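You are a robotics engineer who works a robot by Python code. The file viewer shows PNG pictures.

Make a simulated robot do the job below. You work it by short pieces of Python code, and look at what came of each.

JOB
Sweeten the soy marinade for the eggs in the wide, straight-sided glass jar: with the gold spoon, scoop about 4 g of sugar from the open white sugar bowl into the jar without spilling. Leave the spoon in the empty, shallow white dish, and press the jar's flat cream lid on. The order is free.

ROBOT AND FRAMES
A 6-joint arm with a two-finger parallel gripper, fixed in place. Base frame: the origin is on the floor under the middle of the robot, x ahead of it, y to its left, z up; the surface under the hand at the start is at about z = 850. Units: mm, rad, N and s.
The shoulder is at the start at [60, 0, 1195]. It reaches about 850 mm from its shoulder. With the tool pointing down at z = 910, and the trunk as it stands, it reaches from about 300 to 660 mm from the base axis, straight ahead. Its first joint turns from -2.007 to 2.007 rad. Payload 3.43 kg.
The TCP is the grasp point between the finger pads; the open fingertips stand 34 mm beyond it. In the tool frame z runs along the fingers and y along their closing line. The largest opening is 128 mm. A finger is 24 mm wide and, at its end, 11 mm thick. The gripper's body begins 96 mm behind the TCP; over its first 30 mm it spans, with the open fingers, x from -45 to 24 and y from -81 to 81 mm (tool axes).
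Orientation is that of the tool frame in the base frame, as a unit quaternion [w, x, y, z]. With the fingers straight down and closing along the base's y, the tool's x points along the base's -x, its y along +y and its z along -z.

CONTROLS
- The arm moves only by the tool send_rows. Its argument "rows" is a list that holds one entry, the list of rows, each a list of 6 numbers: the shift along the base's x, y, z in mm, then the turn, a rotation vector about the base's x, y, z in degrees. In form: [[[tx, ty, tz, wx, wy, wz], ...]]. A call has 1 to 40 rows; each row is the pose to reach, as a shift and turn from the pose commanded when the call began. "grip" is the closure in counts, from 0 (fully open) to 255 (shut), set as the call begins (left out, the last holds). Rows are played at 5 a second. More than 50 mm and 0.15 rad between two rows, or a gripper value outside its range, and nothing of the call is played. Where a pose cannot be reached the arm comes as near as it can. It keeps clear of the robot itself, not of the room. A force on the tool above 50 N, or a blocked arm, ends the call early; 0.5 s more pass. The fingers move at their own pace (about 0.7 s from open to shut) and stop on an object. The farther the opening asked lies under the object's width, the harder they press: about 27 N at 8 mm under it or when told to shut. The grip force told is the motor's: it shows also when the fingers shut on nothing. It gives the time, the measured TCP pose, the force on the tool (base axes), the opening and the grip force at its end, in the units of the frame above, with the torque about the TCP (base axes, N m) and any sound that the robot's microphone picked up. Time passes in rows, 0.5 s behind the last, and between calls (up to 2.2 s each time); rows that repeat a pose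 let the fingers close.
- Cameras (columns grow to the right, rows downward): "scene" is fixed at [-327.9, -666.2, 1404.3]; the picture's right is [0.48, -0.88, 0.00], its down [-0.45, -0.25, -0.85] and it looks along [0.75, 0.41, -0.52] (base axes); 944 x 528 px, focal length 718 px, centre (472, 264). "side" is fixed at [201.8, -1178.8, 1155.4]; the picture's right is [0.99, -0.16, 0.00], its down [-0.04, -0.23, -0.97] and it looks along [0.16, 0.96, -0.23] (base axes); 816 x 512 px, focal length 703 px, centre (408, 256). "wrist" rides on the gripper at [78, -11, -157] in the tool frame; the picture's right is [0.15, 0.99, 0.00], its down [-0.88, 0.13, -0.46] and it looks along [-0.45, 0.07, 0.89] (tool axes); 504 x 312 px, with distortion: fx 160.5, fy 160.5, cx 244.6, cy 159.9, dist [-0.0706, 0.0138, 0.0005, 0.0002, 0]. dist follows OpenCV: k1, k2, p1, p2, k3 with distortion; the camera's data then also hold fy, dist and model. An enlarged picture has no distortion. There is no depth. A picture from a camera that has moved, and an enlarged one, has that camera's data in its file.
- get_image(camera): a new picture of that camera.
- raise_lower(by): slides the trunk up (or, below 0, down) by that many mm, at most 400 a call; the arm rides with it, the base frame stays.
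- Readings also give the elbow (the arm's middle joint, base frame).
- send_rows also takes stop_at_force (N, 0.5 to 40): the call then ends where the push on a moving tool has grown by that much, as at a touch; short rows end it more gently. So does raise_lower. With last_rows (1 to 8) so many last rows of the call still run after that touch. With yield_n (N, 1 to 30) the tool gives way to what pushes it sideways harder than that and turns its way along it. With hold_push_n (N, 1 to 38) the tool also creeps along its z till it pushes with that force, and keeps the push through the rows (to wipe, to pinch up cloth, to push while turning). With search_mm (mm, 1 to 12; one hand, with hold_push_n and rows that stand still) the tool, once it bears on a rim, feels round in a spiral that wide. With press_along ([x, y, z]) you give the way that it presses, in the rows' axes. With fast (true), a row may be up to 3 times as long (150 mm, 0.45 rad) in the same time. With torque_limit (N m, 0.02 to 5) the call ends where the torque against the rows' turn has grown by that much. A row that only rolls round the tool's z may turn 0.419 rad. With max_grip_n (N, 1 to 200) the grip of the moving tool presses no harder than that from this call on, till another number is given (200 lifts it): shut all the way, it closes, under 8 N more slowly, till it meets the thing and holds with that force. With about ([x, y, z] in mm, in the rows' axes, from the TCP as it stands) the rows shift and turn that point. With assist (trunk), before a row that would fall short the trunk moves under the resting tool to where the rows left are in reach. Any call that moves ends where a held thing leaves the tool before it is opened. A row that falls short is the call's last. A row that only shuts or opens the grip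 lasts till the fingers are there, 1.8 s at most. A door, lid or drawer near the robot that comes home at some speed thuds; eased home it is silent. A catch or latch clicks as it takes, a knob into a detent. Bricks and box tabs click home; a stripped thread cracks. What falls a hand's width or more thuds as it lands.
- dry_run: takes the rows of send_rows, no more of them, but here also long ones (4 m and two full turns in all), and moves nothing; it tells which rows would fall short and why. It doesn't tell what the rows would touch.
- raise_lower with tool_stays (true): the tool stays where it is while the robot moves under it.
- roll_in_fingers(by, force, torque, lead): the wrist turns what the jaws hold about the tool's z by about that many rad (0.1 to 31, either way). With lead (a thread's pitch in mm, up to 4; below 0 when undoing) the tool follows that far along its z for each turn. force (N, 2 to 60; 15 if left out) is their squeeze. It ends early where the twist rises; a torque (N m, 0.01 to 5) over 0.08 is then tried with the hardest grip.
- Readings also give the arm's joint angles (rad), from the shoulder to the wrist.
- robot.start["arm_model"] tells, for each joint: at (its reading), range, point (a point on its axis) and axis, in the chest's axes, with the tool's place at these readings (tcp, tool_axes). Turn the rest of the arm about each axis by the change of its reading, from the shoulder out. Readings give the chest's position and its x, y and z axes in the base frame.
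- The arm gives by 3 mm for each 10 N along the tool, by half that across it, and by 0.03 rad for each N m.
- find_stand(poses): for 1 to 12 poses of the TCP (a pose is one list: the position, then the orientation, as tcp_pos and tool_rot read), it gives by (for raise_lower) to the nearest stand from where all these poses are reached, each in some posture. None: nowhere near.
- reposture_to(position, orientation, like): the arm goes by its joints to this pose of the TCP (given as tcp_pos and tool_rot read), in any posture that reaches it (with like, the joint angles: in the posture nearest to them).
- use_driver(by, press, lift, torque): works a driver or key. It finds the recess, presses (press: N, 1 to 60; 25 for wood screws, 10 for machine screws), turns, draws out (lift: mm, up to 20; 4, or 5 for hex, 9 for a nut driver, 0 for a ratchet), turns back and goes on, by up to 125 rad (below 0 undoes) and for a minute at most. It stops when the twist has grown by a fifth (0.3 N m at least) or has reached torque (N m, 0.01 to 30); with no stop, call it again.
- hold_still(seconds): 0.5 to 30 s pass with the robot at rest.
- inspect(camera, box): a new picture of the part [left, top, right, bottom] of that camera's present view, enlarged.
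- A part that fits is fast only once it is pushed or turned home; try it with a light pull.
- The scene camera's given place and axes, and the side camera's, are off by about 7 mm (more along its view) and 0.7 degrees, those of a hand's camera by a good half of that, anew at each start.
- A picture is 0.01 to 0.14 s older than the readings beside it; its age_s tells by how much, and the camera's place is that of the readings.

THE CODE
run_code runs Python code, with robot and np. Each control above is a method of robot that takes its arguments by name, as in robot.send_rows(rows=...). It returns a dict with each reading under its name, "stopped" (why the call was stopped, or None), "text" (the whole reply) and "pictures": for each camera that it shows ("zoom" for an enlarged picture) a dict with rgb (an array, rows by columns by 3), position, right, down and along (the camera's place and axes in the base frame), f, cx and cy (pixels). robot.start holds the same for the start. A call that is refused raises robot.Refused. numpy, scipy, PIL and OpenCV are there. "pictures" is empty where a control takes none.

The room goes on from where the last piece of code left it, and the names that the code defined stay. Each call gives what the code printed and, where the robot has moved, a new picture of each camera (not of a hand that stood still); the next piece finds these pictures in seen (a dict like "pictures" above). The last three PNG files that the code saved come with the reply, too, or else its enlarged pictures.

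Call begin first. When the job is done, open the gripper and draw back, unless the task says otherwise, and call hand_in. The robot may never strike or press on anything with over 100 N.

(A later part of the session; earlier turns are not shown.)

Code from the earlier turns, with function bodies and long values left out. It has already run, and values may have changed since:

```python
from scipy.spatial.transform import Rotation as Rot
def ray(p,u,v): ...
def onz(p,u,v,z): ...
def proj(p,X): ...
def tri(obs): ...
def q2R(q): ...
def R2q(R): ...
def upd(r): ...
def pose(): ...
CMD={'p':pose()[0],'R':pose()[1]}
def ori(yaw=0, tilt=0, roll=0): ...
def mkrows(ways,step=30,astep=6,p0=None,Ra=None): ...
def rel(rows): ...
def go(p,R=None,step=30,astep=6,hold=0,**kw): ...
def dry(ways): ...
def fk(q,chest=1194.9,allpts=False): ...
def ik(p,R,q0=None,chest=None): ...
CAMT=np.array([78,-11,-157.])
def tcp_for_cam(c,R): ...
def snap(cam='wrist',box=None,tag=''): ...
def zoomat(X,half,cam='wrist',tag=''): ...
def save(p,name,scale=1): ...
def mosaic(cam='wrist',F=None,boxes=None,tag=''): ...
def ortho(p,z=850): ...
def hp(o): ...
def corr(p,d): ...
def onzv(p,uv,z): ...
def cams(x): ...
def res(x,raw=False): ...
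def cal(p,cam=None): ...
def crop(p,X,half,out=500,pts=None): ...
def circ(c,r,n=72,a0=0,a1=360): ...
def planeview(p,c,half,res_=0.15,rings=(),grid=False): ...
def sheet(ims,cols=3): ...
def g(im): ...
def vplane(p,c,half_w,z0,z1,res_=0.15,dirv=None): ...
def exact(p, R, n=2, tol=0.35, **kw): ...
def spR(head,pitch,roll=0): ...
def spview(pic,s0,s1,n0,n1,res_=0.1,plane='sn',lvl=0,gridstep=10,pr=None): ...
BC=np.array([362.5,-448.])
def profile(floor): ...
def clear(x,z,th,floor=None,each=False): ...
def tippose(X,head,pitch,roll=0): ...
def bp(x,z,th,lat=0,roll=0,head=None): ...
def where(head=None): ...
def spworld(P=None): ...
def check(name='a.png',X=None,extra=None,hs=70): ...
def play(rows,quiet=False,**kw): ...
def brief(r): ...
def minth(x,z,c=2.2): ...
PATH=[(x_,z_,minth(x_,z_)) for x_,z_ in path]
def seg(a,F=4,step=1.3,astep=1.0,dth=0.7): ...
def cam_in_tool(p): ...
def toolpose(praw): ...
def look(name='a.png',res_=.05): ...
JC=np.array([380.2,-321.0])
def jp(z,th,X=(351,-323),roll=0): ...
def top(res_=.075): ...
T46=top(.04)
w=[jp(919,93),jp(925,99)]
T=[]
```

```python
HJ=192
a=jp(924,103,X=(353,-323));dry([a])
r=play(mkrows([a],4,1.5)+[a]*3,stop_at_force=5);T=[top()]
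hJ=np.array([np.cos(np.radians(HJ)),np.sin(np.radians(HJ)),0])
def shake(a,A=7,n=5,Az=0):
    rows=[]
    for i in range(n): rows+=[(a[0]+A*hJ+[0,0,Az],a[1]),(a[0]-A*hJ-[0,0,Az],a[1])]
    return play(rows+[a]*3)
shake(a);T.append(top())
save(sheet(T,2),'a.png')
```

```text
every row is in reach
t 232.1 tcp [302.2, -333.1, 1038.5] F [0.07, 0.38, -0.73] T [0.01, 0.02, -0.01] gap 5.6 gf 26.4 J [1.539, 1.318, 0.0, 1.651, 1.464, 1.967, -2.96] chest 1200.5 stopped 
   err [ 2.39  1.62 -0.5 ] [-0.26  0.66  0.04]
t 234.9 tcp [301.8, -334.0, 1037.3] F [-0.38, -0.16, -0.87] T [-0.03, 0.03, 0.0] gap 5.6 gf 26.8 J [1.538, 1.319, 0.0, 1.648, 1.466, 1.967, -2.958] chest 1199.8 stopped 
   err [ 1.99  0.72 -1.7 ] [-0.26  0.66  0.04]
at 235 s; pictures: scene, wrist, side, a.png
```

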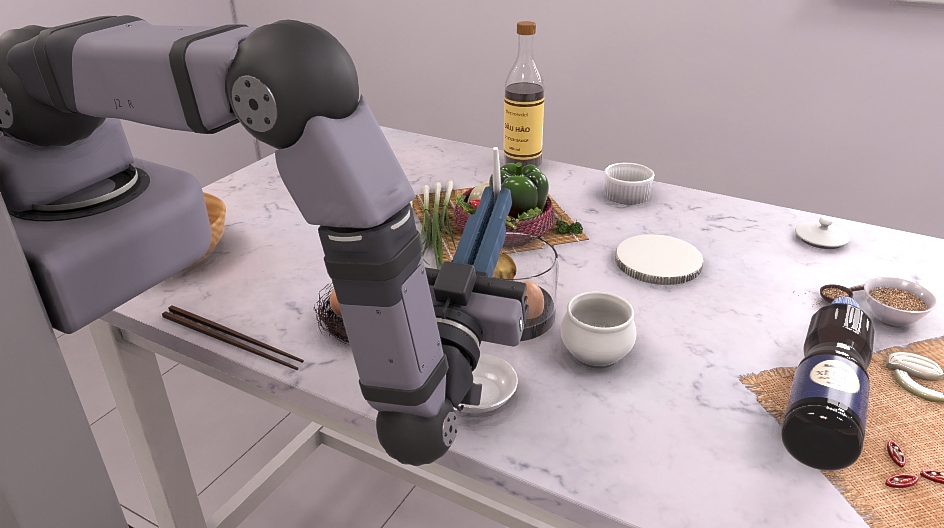

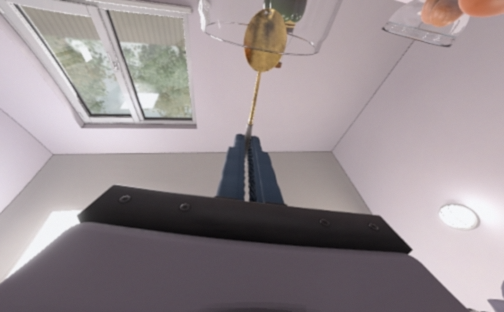

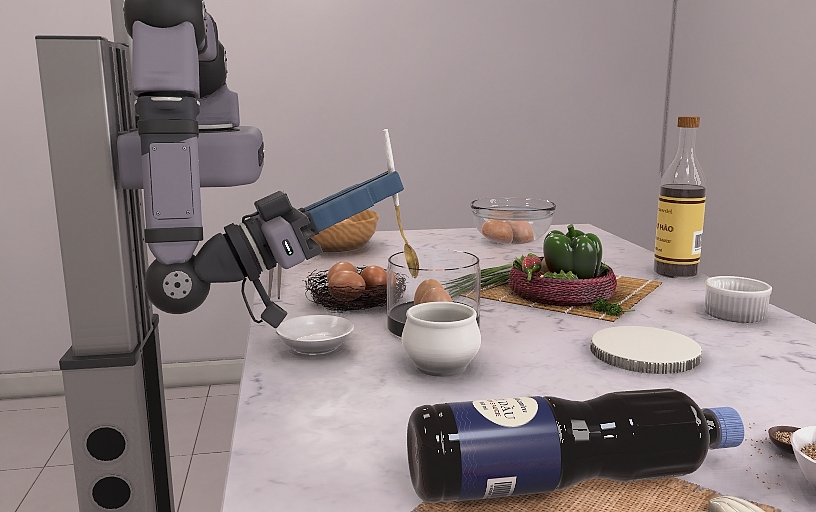

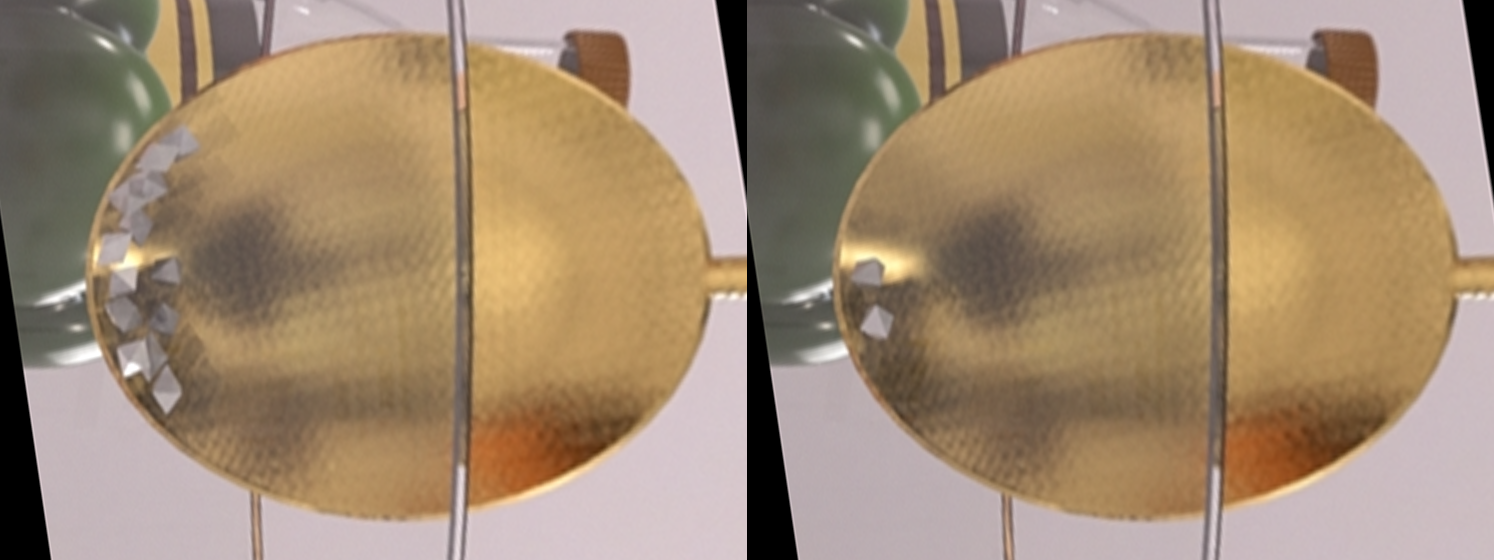

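```python
shake(a,A=8);T=[top()]
w=[jp(925,80),jp(935,50),jp(965,20),jp(990,0)]
r=play(mkrows(w,10,4)+w[-1:]*3);T.append(top())
save(sheet(T,2),'a.png')
M=cal(mosaic());save(M,'b.png')
```

```text
t 239.1 tcp [300.0, -334.7, 1039.4] F [-0.2, -0.26, -0.24] T [-0.04, 0.04, -0.01] gap 5.6 gf 27.3 J [1.541, 1.316, 0.0, 1.653, 1.463, 1.967, -2.96] chest 1199.0 stopped 
   err [0.19 0.02 0.4 ] [-0.32  0.66 -0.06]
t 245.2 tcp [473.4, -296.4, 1017.5] F [0.17, -0.38, -0.43] T [0.0, 0.01, 0.01] gap 5.6 gf 27.2 J [0.679, 0.686, 0.0, 1.482, 0.147, 0.887, -0.977] chest 1198.5 stopped 
   err [0.73 1.15 0.3 ] [-0.21  0.68 -0.03]
at 245 s; pictures: scene, wrist, side, a.png, b.png
```

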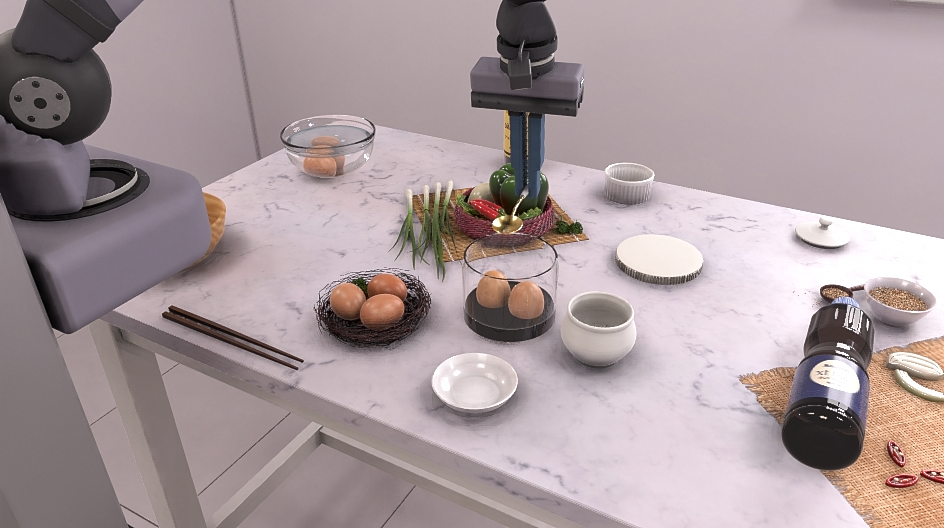

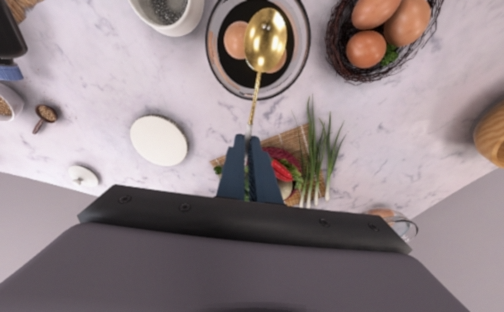

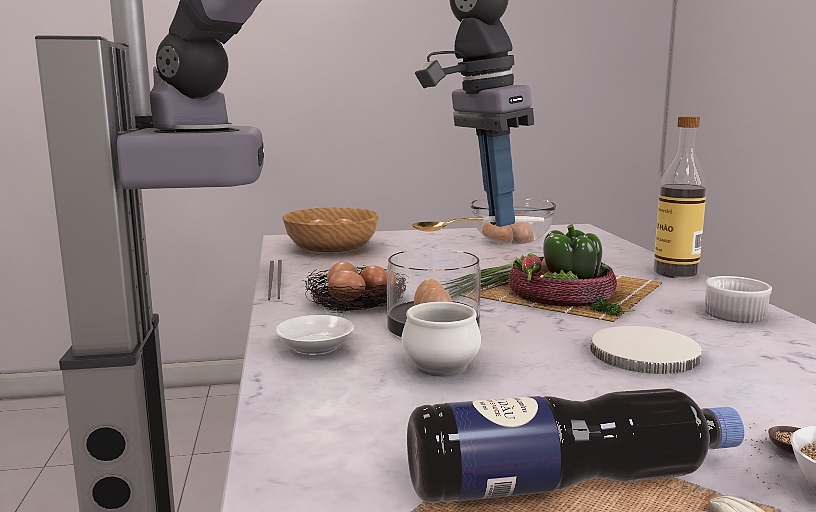

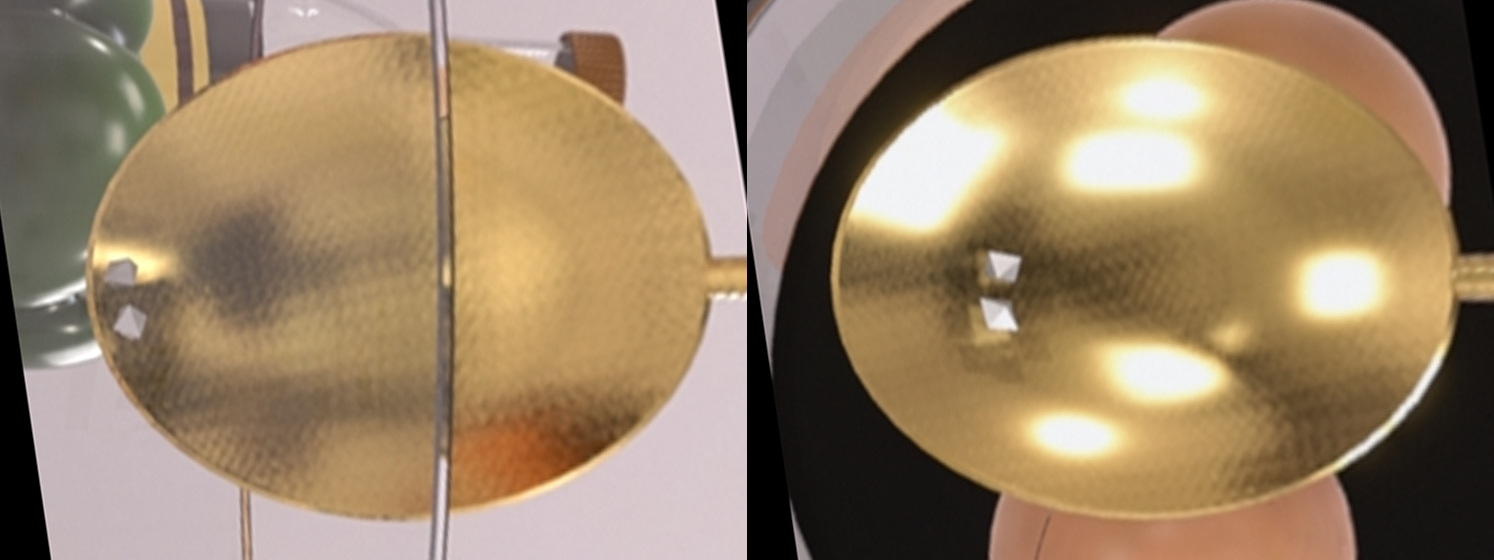

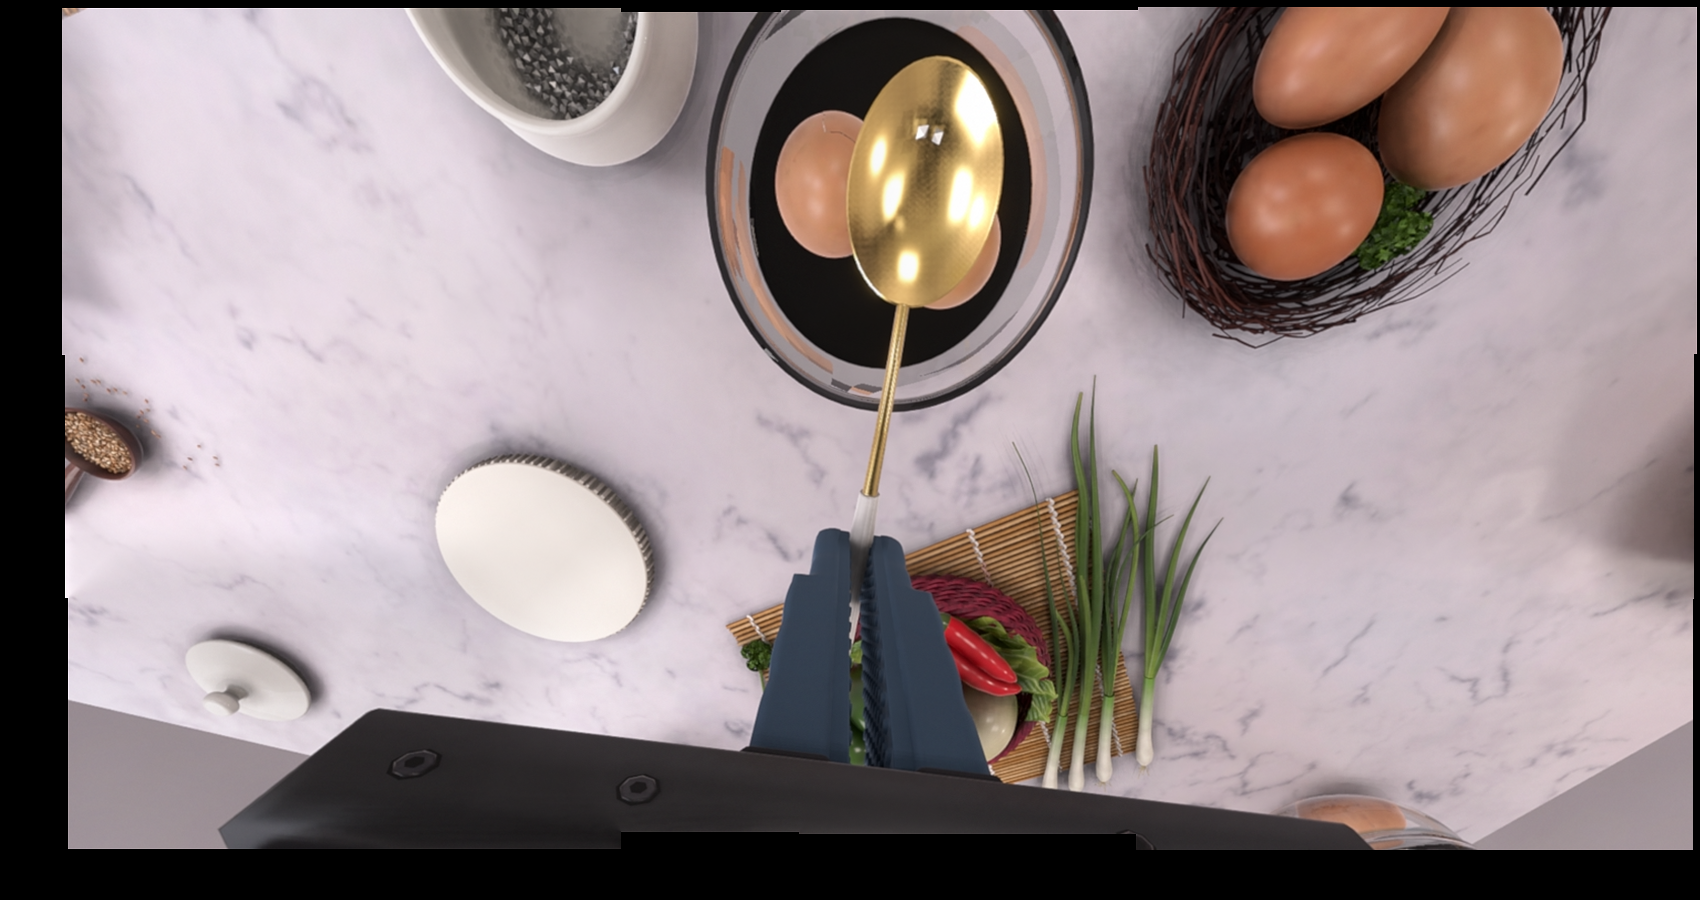

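```python
w=[tippose([315,-425,985],175,0)];print(ik(*w[0]))
r=play(mkrows(w,12,4)+w[-1:]*3)
Zb=cal(zoomat([*BC,880],55))
save(np.hstack([planeview(Zb,[*BC,863],50,.13,[32]),planeview(Zb,[*BC,915],50,.13,[33.2,38.6])]),'a.png')
```

```text
(array([ 0.91,  0.93,  0.  ,  1.06,  0.13,  1.06, -0.88]), np.float64(1.213775909024303e-13))
t 248.2 tcp [438.6, -435.5, 1011.3] F [0.33, 0.0, -0.57] T [0.02, 0.0, -0.01] gap 5.6 gf 26.9 J [0.899, 0.932, 0.0, 1.045, 0.112, 1.065, -0.864] chest 1198.5 stopped 
   err [-0.19  0.73 -0.9 ] [-0.28  0.87  0.26]
at 248 s; pictures: scene, wrist, side, a.png
```

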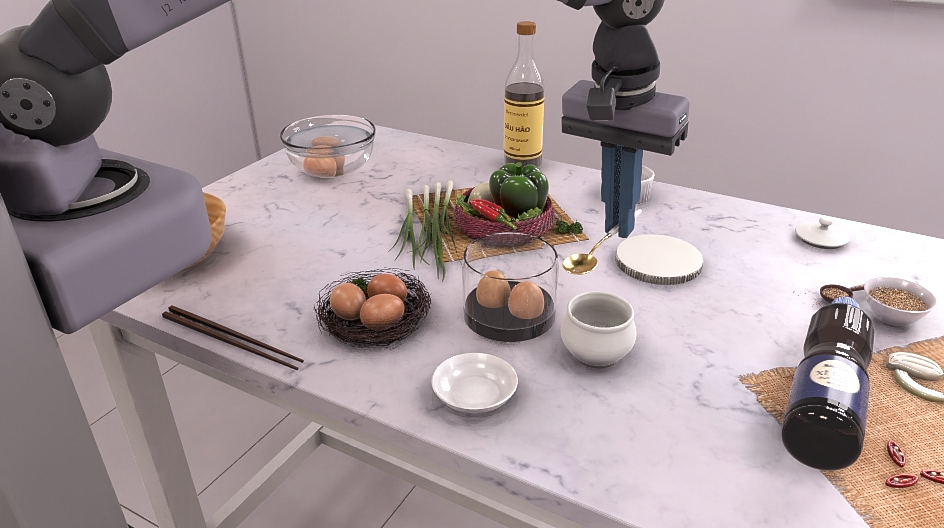

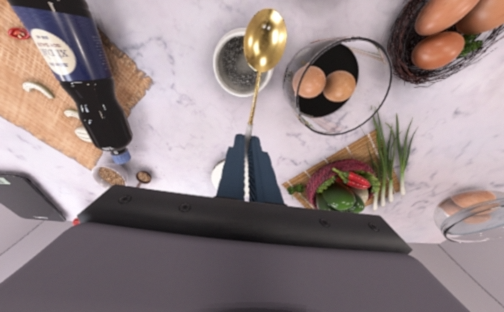

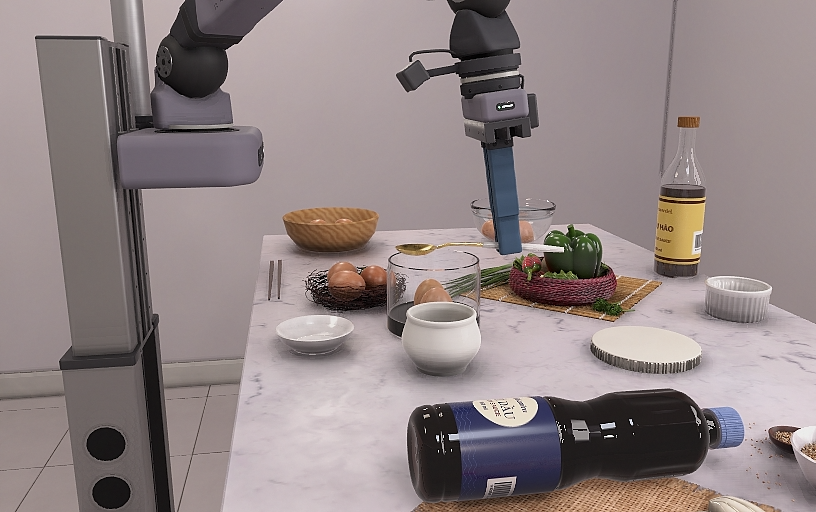

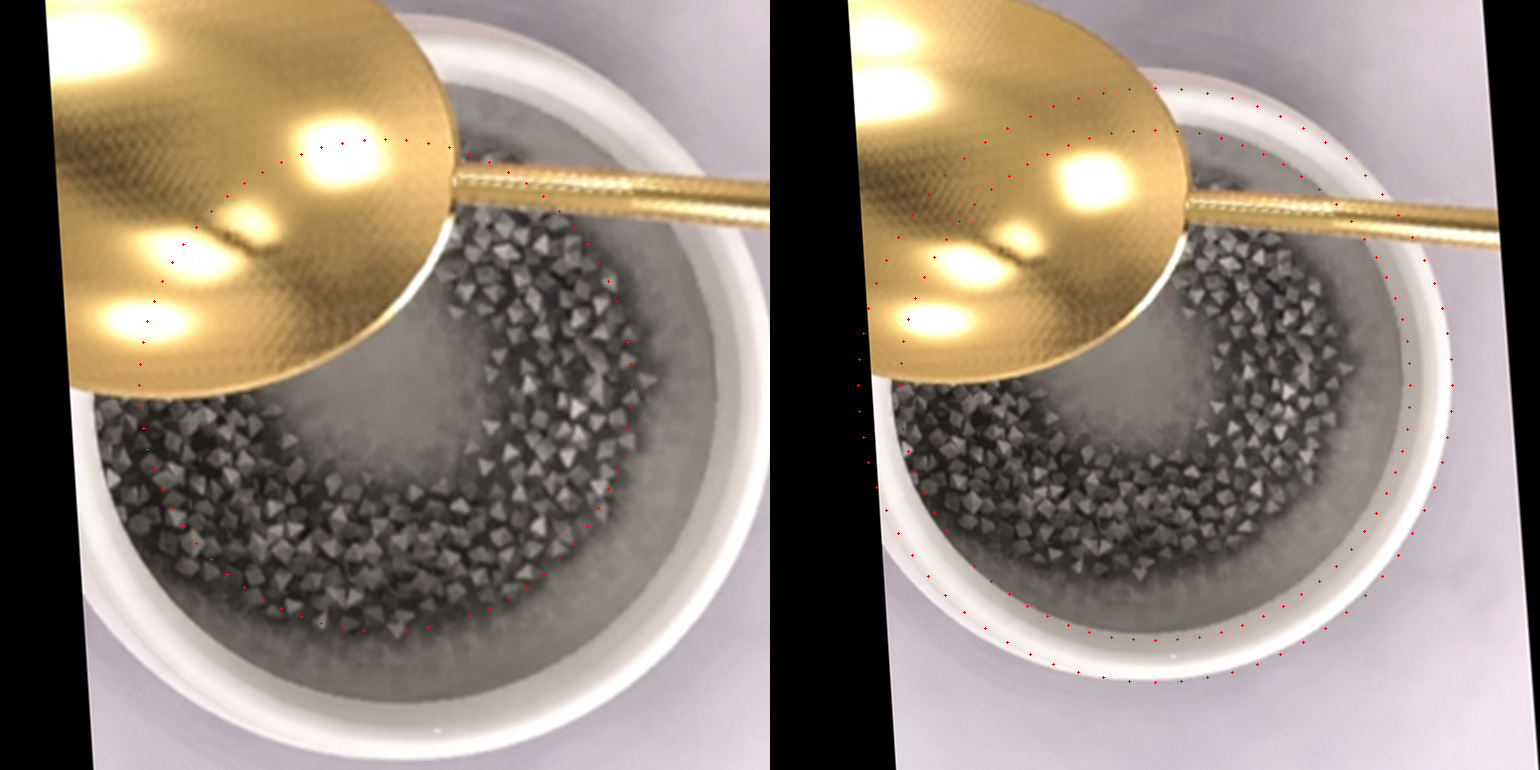

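```python
CMD['p']=CMD['p']+[1.1,0.4,-0.5];CMD['R']=Rot.from_rotvec(np.radians([-.25,.8,0]))*CMD['R']
for a in [(10,915,45),(9,890,52),(8,875,56),(9,862,54)]: print(a,np.round(clear(*a,each=True),1))
w=[bp(15,960,15),bp(12,930,40),bp(9,890,52),bp(8,875,56)]
r=play(mkrows(w,8,4)+w[-1:]*2);print(where())
for a in [(9,862,53),(19,862,45.5),(26,863,41.5),(30,866,38)]+PATH[5:8]:
    r=seg(a,dth=0)
    if r['stopped']:break
else:
    w=[bp(*a) for a in PATH[8:]]+[bp(24,926,-2)]
    r=play(mkrows(w,2,1.2)+w[-1:]*2,stop_at_force=4);print(where())
    L5=look()
```

```text
(10, 915, 45) [20.1 33.3]
(9, 890, 52) [13.4 16.9]
(8, 875, 56) [13.8 12.5]
(9, 862, 54) [6.  5.6]
t 252.5 tcp [401.2, -454.1, 992.8] F [-0.11, -0.17, -0.53] T [-0.01, 0.0, 0.02] gap 5.6 gf 27.8 J [1.304, 0.937, 0.0, 1.698, 1.702, 0.997, -2.581] chest 1198.5 stopped 
   err [ 0.18 -0.28 -0.46] [0.07 0.13 0.01]
[  8.07 874.66  55.86   0.17]
[  9 862  53] [ 10.35 863.37  52.77  -0.4 ] [0.4, 0.5, -1.0] [0.01, -0.01, -0.01]
[ 19.  862.   45.5] [ 17.8  863.66  45.26  -0.47] [0.5, 0.9, -0.3] [-0.01, 0.01, -0.02]
[ 26.  863.   41.5] [ 25.55 862.99  41.4    0.34] [0.9, 1.3, 0.1] [0.03, -0.02, 0.0]
[ 30 866  38] [ 28.97 866.41  38.02  -0.22] [0.4, 1.0, -0.8] [-0.04, -0.03, -0.01]
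[ 33.5 870.5  34. ] [ 33.   871.77  33.92  -2.09] [0.2, -0.4, 0.0] [-0.01, 0.05, 0.03]
[ 36.  876.   29.8] [ 35.38 875.44  29.85  -0.56] [0.2, 0.1, 0.0] [-0.03, -0.01, 0.02]
[ 37.5 882.   25.2] [ 36.83 881.28  25.02   0.43] [0.6, 0.3, -1.2] [0.01, 0.02, 0.02]
t 271.5 tcp [462.1, -462.4, 949.9] F [-0.09, -0.1, -0.13] T [0.01, -0.01, -0.01] gap 5.6 gf 26.6 J [0.89, 1.244, 0.0, 0.649, 0.094, 1.164, -0.782] chest 1198.5 stopped 
   err [-0.53  0.08  1.05] [ 0.27 -0.03 -0.25]
[ 24.54 927.08  -2.01  -0.66]
at 272 s; pictures: scene, wrist, side, a.png
```

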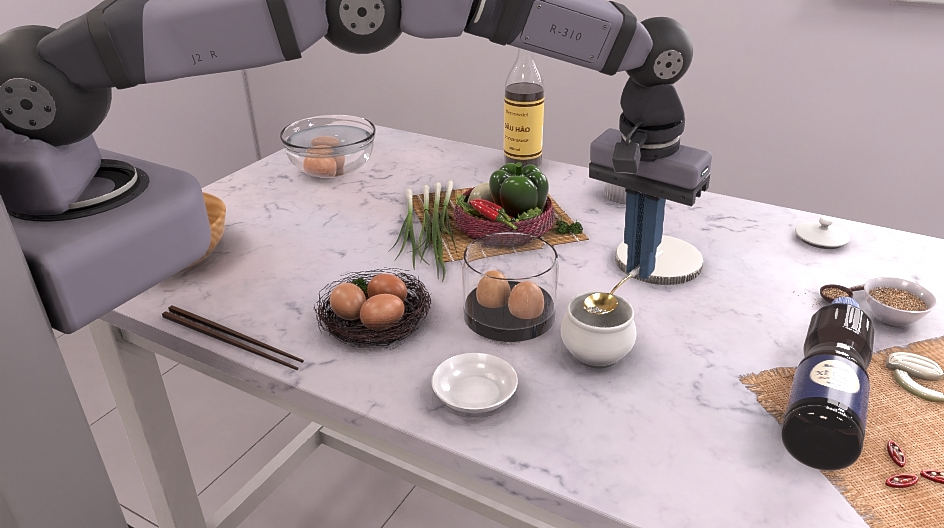

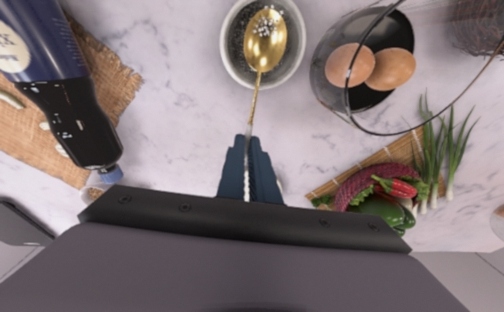

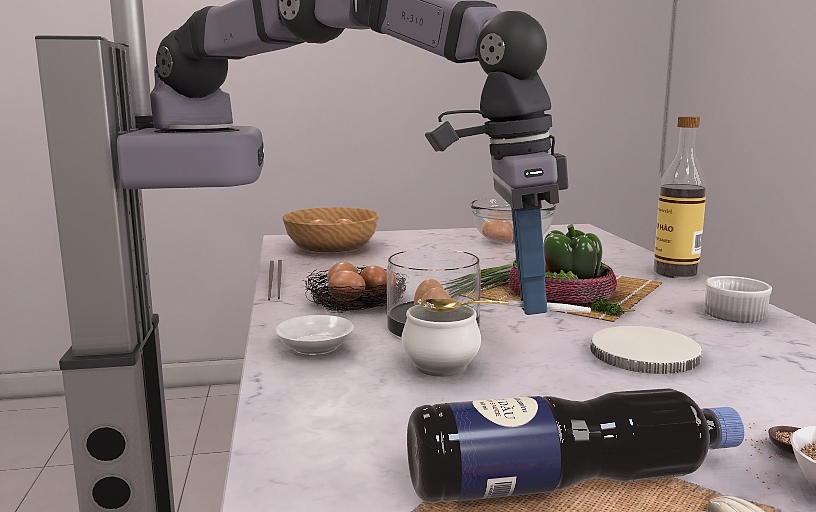

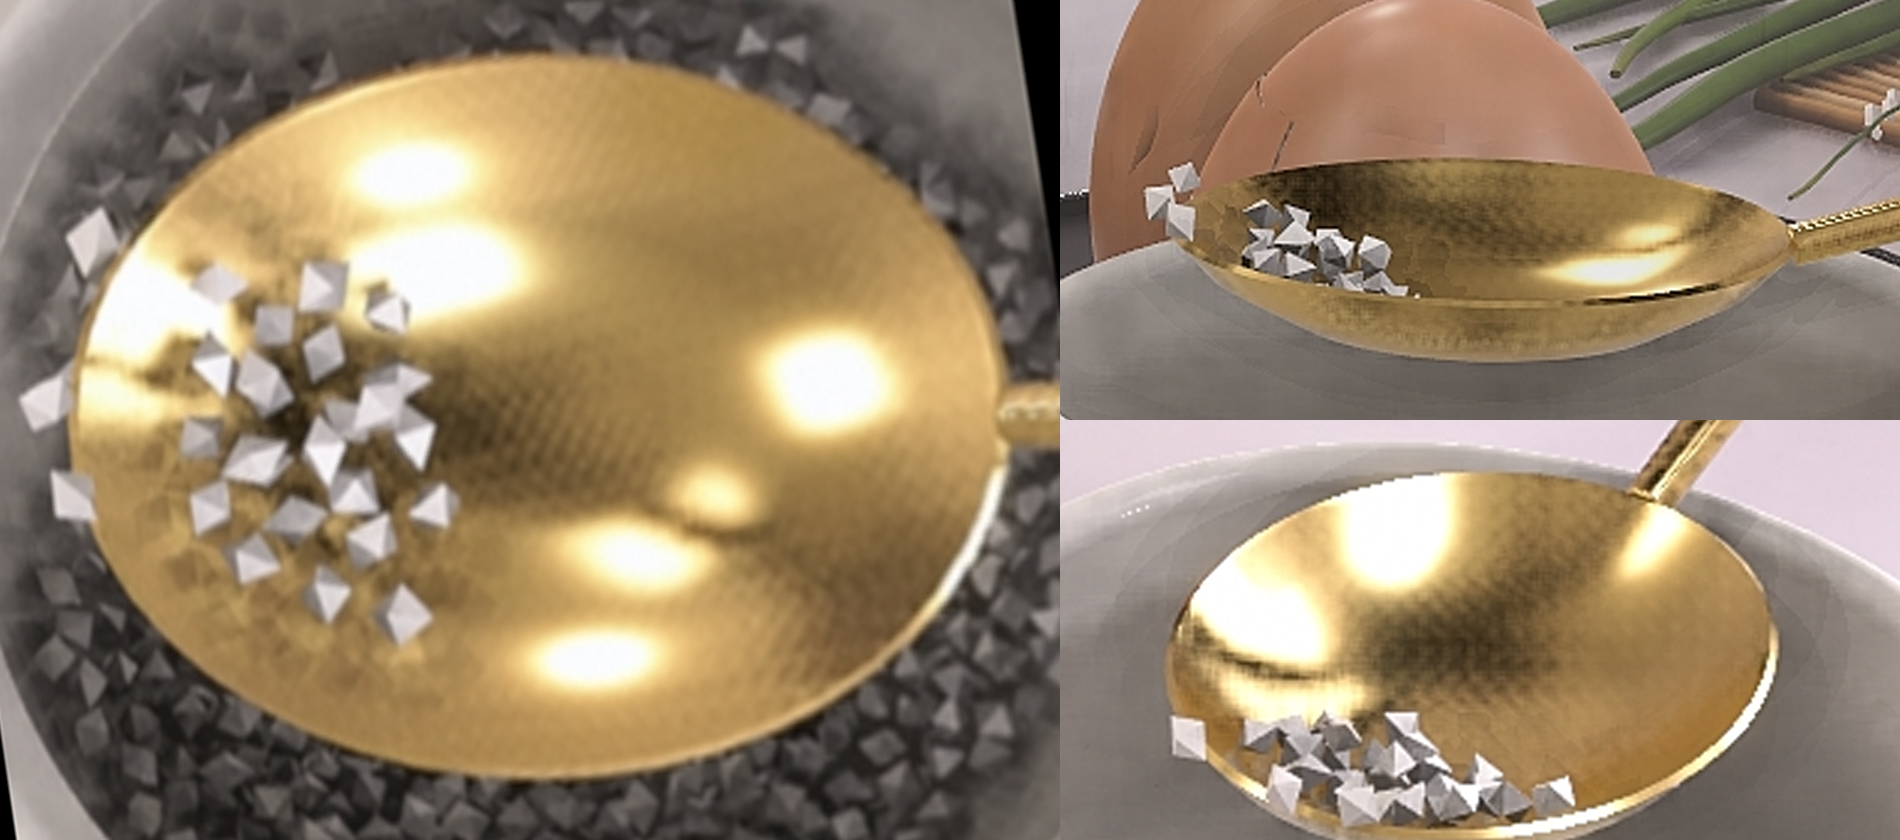

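```python
w=[bp(18,920,10),bp(14,905,28),bp(11,885,46),bp(10,872,51)]
for a in [(18,920,10),(14,905,28),(11,885,46),(10,872,51),(12,859,52)]: print(a,np.round(clear(*a,each=True),1))
r=play(mkrows(w,5,3)+w[-1:]*2);print(where())
for a in [(12,859,52),(21,859,46),(26.5,861.5,42),(30.5,866,38)]+PATH[5:8]:
    r=seg(a,dth=0)
    if r['stopped']:break
else:
    w=[bp(*a) for a in PATH[8:]]+[bp(24,926,-2)]
    r=play(mkrows(w,2,1.2)+w[-1:]*2,stop_at_force=4);print(where())
    L6=look()
```

```text
(18, 920, 10) [12.7 12.5]
(14, 905, 28) [11.  11.9]
(11, 885, 46) [11.5 10.9]
(10, 872, 51) [13.6  8.8]
(12, 859, 52) [3.  3.9]
t 275.8 tcp [409.8, -455.6, 985.8] F [-0.07, 0.11, -0.56] T [-0.03, 0.03, 0.0] gap 5.6 gf 27.6 J [1.267, 0.922, 0.0, 1.665, 1.63, 0.902, -2.482] chest 1198.5 stopped 
   err [ 0.73 -0.65  0.08] [0.27 0.06 0.2 ]
[  9.39 872.19  50.9    0.24]
[ 12 859  52] [ 12.31 858.16  51.94  -0.43] [-1.2, -0.7, 0.4] [0.01, -0.04, 0.0]
[ 21 859  46] [ 21.13 858.75  46.12   0.08] [0.0, 0.3, -0.6] [-0.01, -0.02, 0.02]
[ 26.5 861.5  42. ] [ 26.08 861.67  41.8   -0.68] [0.6, 0.8, -0.1] [0.01, -0.04, 0.01]
[ 30.5 866.   38. ] [ 29.86 865.91  38.16   0.54] [-0.1, -0.6, -0.8] [0.04, -0.01, 0.02]
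[ 33.5 870.5  34. ] [ 33.1  870.9   34.03   0.63] [0.2, 0.7, 0.5] [-0.02, -0.02, -0.02]
[ 36.  876.   29.8] [ 36.54 876.31  29.63   0.92] [0.0, 0.1, -0.3] [0.0, 0.0, 0.01]
[ 37.5 882.   25.2] [ 36.91 881.05  25.15   0.39] [0.5, -0.5, -0.3] [0.0, -0.04, 0.0]
t 294.3 tcp [463.5, -462.7, 949.0] F [0.08, 0.25, -0.44] T [-0.04, 0.01, 0.01] gap 5.6 gf 26.9 J [0.89, 1.26, 0.0, 0.618, 0.093, 1.182, -0.782] chest 1198.5 stopped 
   err [ 0.87 -0.22  0.15] [0.15 0.09 0.08]
[ 23.16 926.41  -2.11   0.23]
at 294 s; pictures: scene, wrist, side, a.png
```

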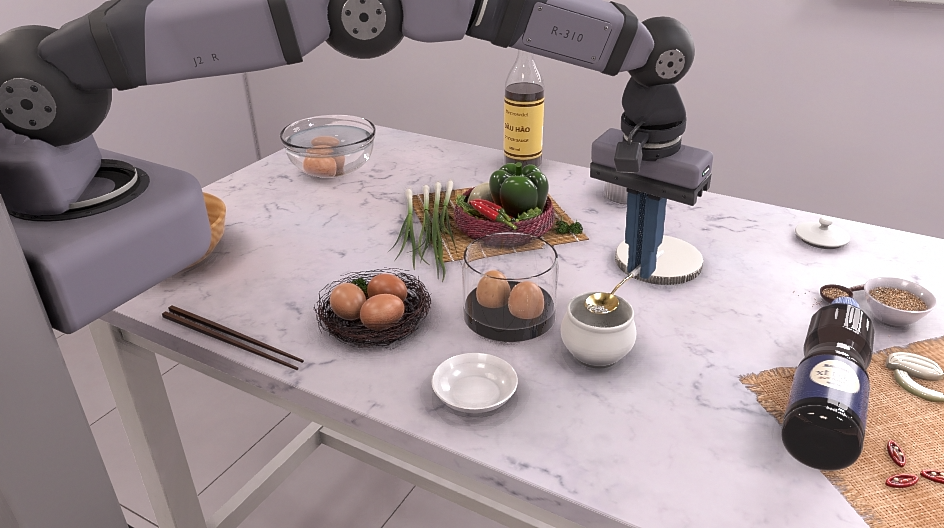

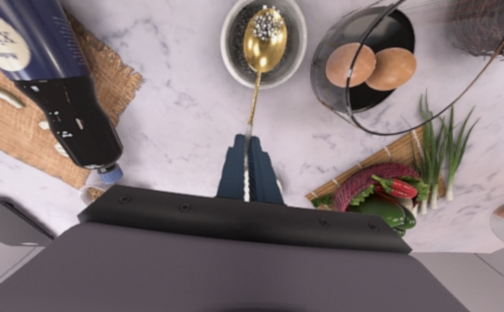

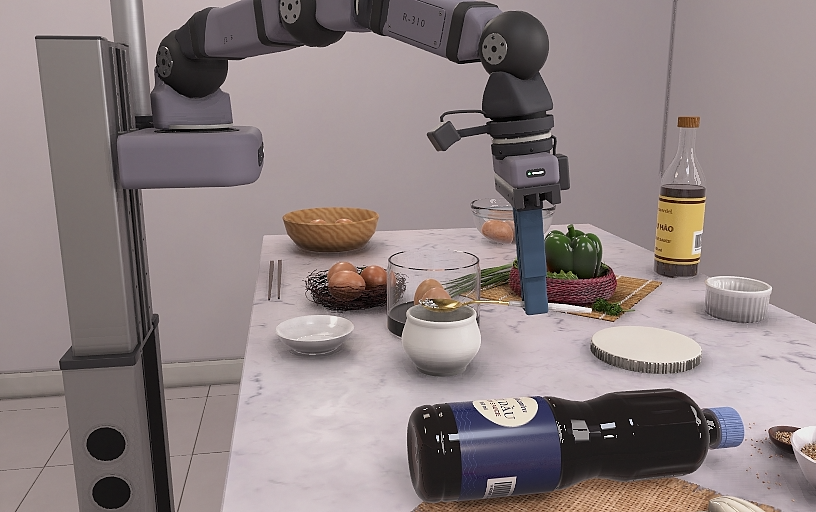

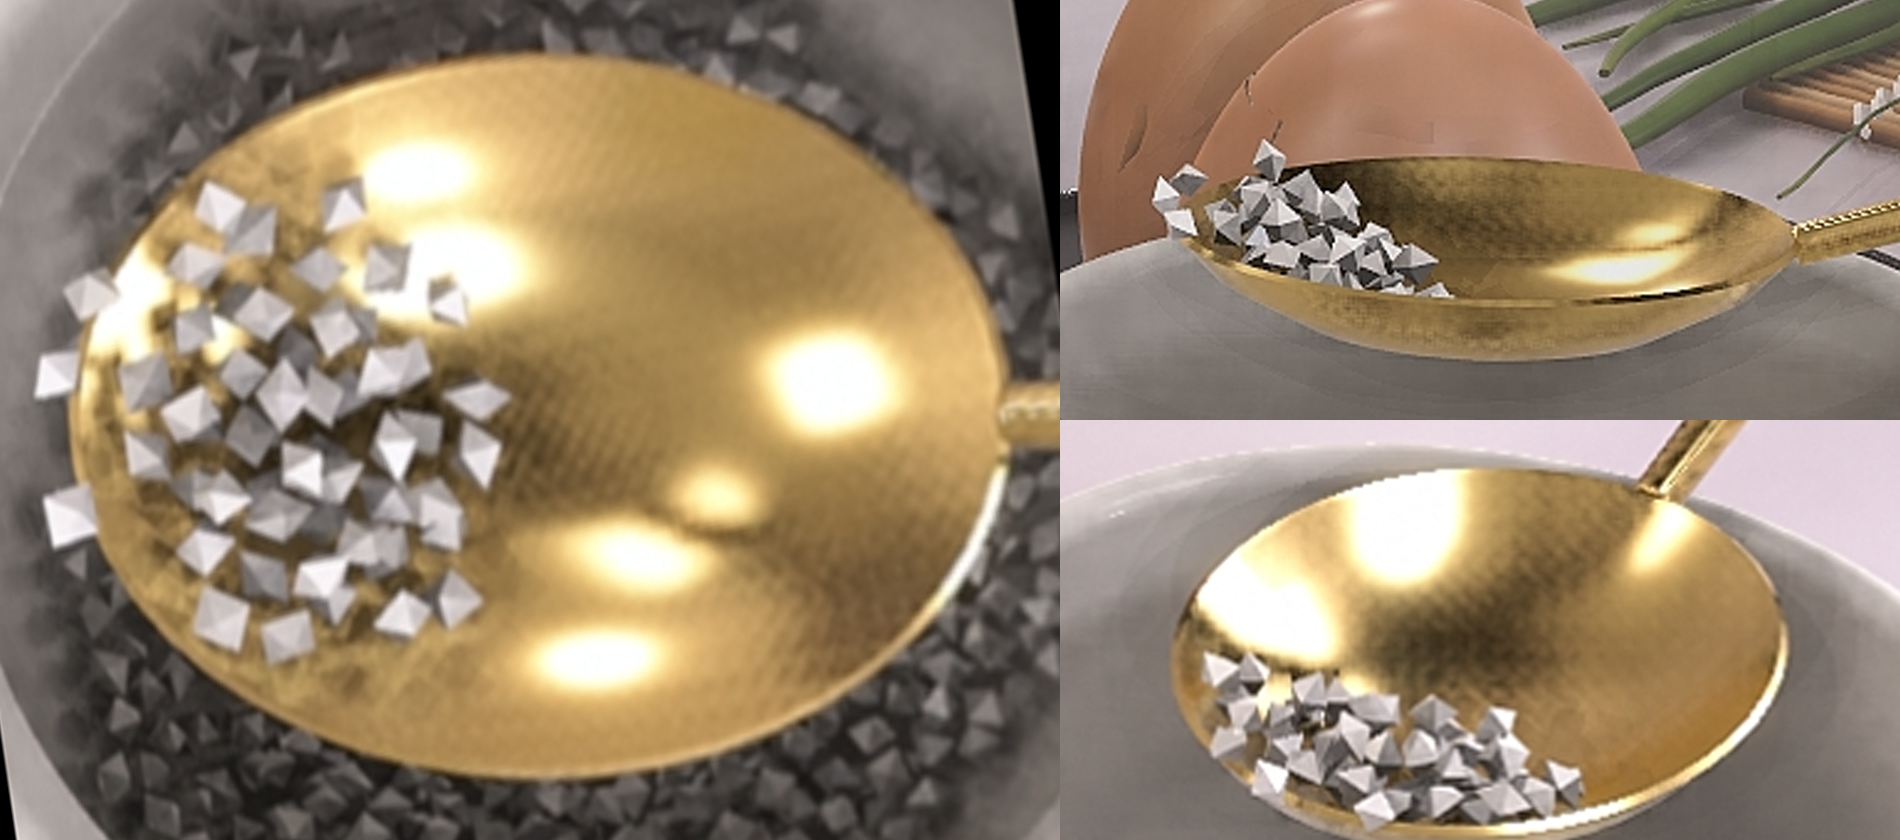

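```python
w=[bp(16,918,12),bp(12,903,36)]
r=play(mkrows(w,5,3)+w[-1:]*4)
w=[bp(16,920,12),bp(20,932,-2)]
r=play(mkrows(w,5,3)+w[-1:]*3);print(where())
L7=look()
```

```text
t 297.8 tcp [435.5, -460.6, 997.4] F [-0.35, 0.08, -0.35] T [0.0, 0.03, 0.0] gap 5.6 gf 27.0 J [1.141, 0.841, 0.0, 1.536, 1.216, 0.689, -1.963] chest 1198.5 stopped 
   err [ 1.19 -2.1  -0.67] [0.28 0.18 0.16]
t 301.1 tcp [465.9, -462.2, 954.9] F [-0.35, -0.29, -0.29] T [-0.02, -0.03, -0.03] gap 5.6 gf 27.4 J [0.887, 1.243, 0.0, 0.628, 0.093, 1.178, -0.777] chest 1198.5 stopped 
   err [-0.69  0.83  0.05] [ 0.02 -0.25 -0.05]
[ 20.71 931.53  -1.76  -0.85]
at 301 s; pictures: scene, wrist, side, a.png
```

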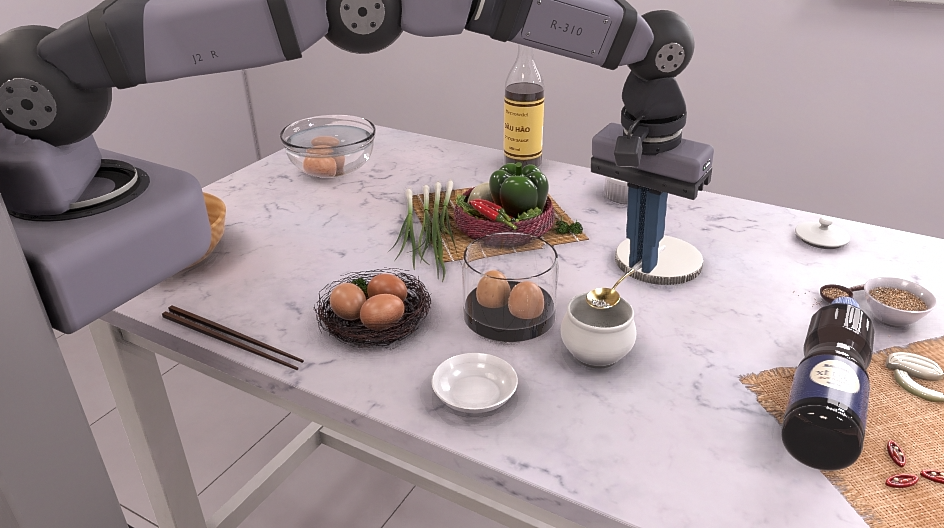

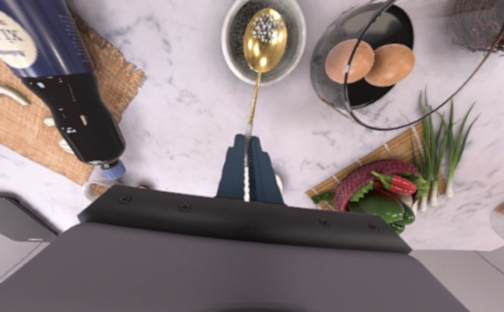

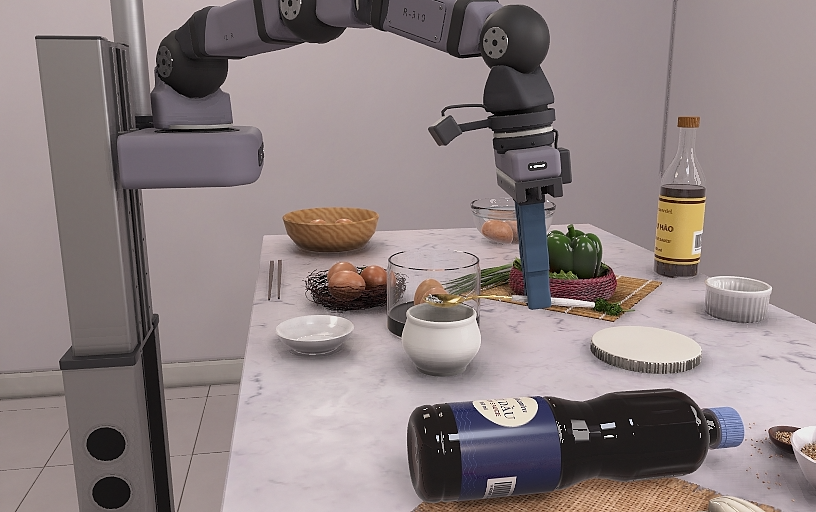

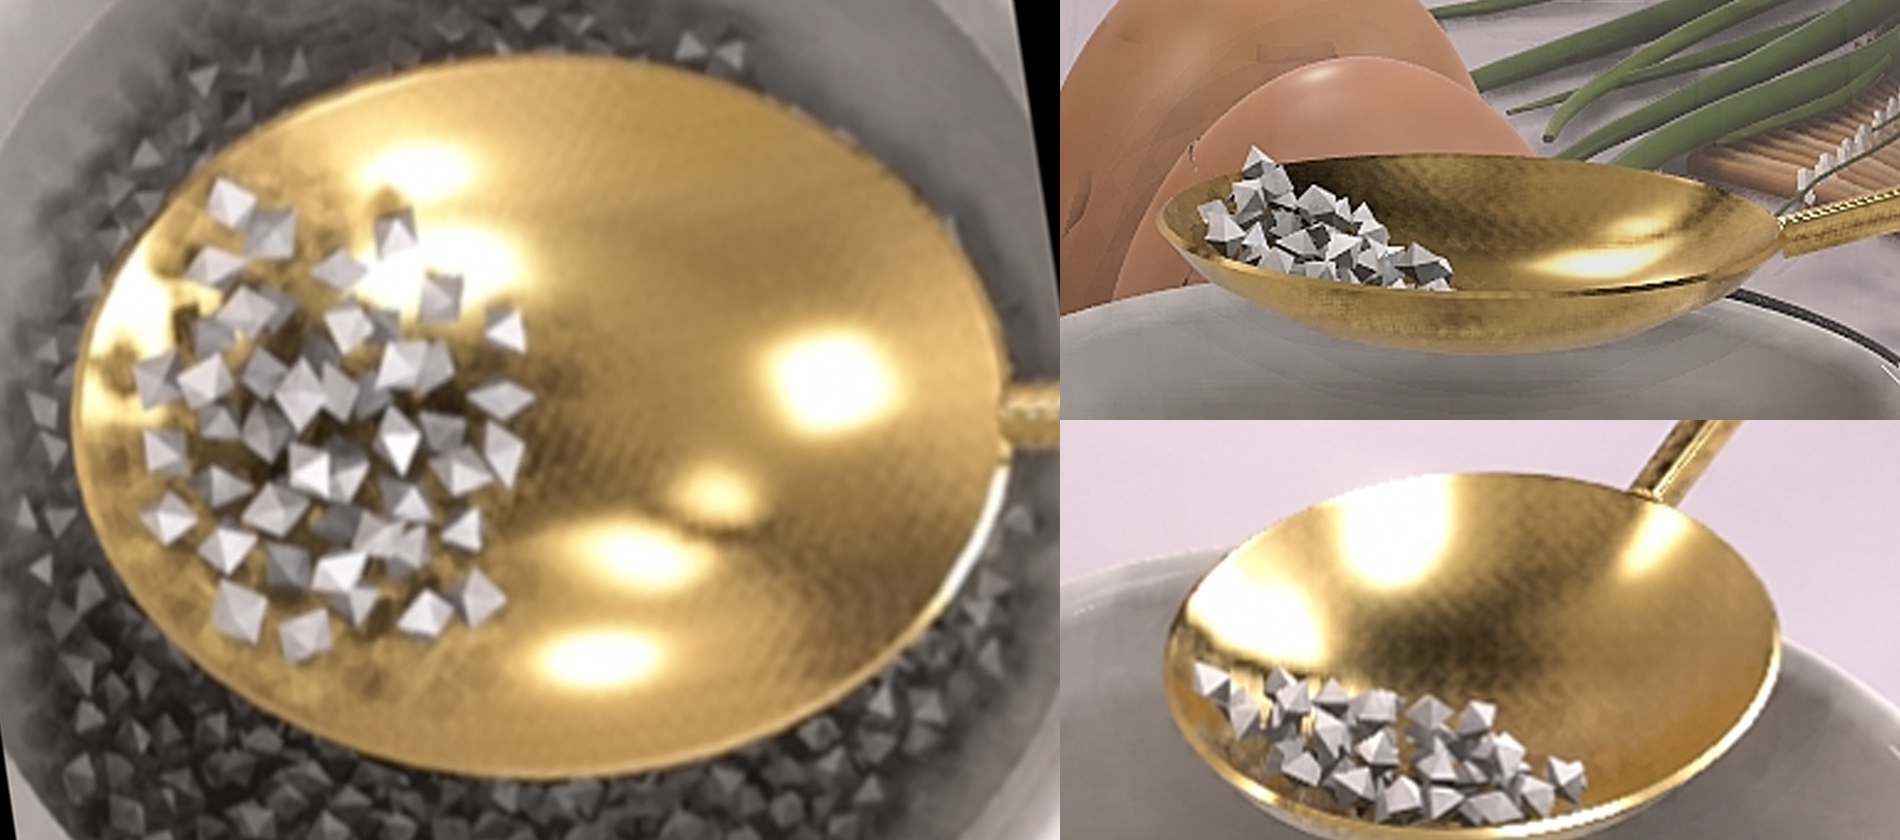

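```python
w=[bp(22,940,-1,head=176),bp(22,978,-1,head=190),jp(980,-2)]
r=play(mkrows(w,6,2)+w[-1:]*2);T=[top()]
w=[jp(955,6),jp(938,15),jp(930,22),jp(920,40),jp(914,62),jp(913,86)]
r=play(mkrows(w,5,2.5)+w[-1:]*2);T.append(top())
a=jp(924,102.5,X=(353,-323))
w=[jp(918,93),a];dry(w)
r=play(mkrows(w,4,1.5)+w[-1:]*3,stop_at_force=5);T.append(top())
if not r['stopped']:
    shake(a,A=8);T.append(top())
save(sheet(T,2),'a.png')
```

```text
t 308.4 tcp [474.2, -297.6, 1003.0] F [-0.06, 0.42, -0.08] T [-0.01, 0.0, -0.01] gap 5.6 gf 27.0 J [0.67, 0.721, 0.0, 1.47, 0.126, 0.876, -0.955] chest 1198.5 stopped 
   err [ 0.68 -0.23  0.15] [ 0.09 -0.14 -0.04]
t 317.5 tcp [334.4, -328.0, 1038.2] F [-0.21, 0.35, -0.57] T [-0.01, 0.01, -0.01] gap 5.6 gf 26.6 J [1.494, 1.094, 0.0, 1.822, 1.457, 1.686, -2.916] chest 1198.5 stopped 
   err [ 1.38 -0.77 -0.69] [-0.05  0.02  0.19]
every row is in reach
t 320.9 tcp [300.6, -334.5, 1038.8] F [0.31, -0.03, -0.58] T [0.0, -0.03, 0.02] gap 5.6 gf 27.0 J [1.539, 1.321, 0.0, 1.642, 1.461, 1.972, -2.948] chest 1198.5 stopped 
   err [-0.19  0.01 -0.67] [0.15 0.05 0.25]
t 324.4 tcp [299.8, -334.9, 1040.3] F [-0.49, 0.21, -0.42] T [-0.03, 0.02, -0.03] gap 5.6 gf 27.3 J [1.539, 1.318, 0.0, 1.644, 1.461, 1.972, -2.946] chest 1198.2 stopped 
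   err [-0.99 -0.39  0.83] [ 0.22 -0.04  0.36]
at 324 s; pictures: scene, wrist, side, a.png
```

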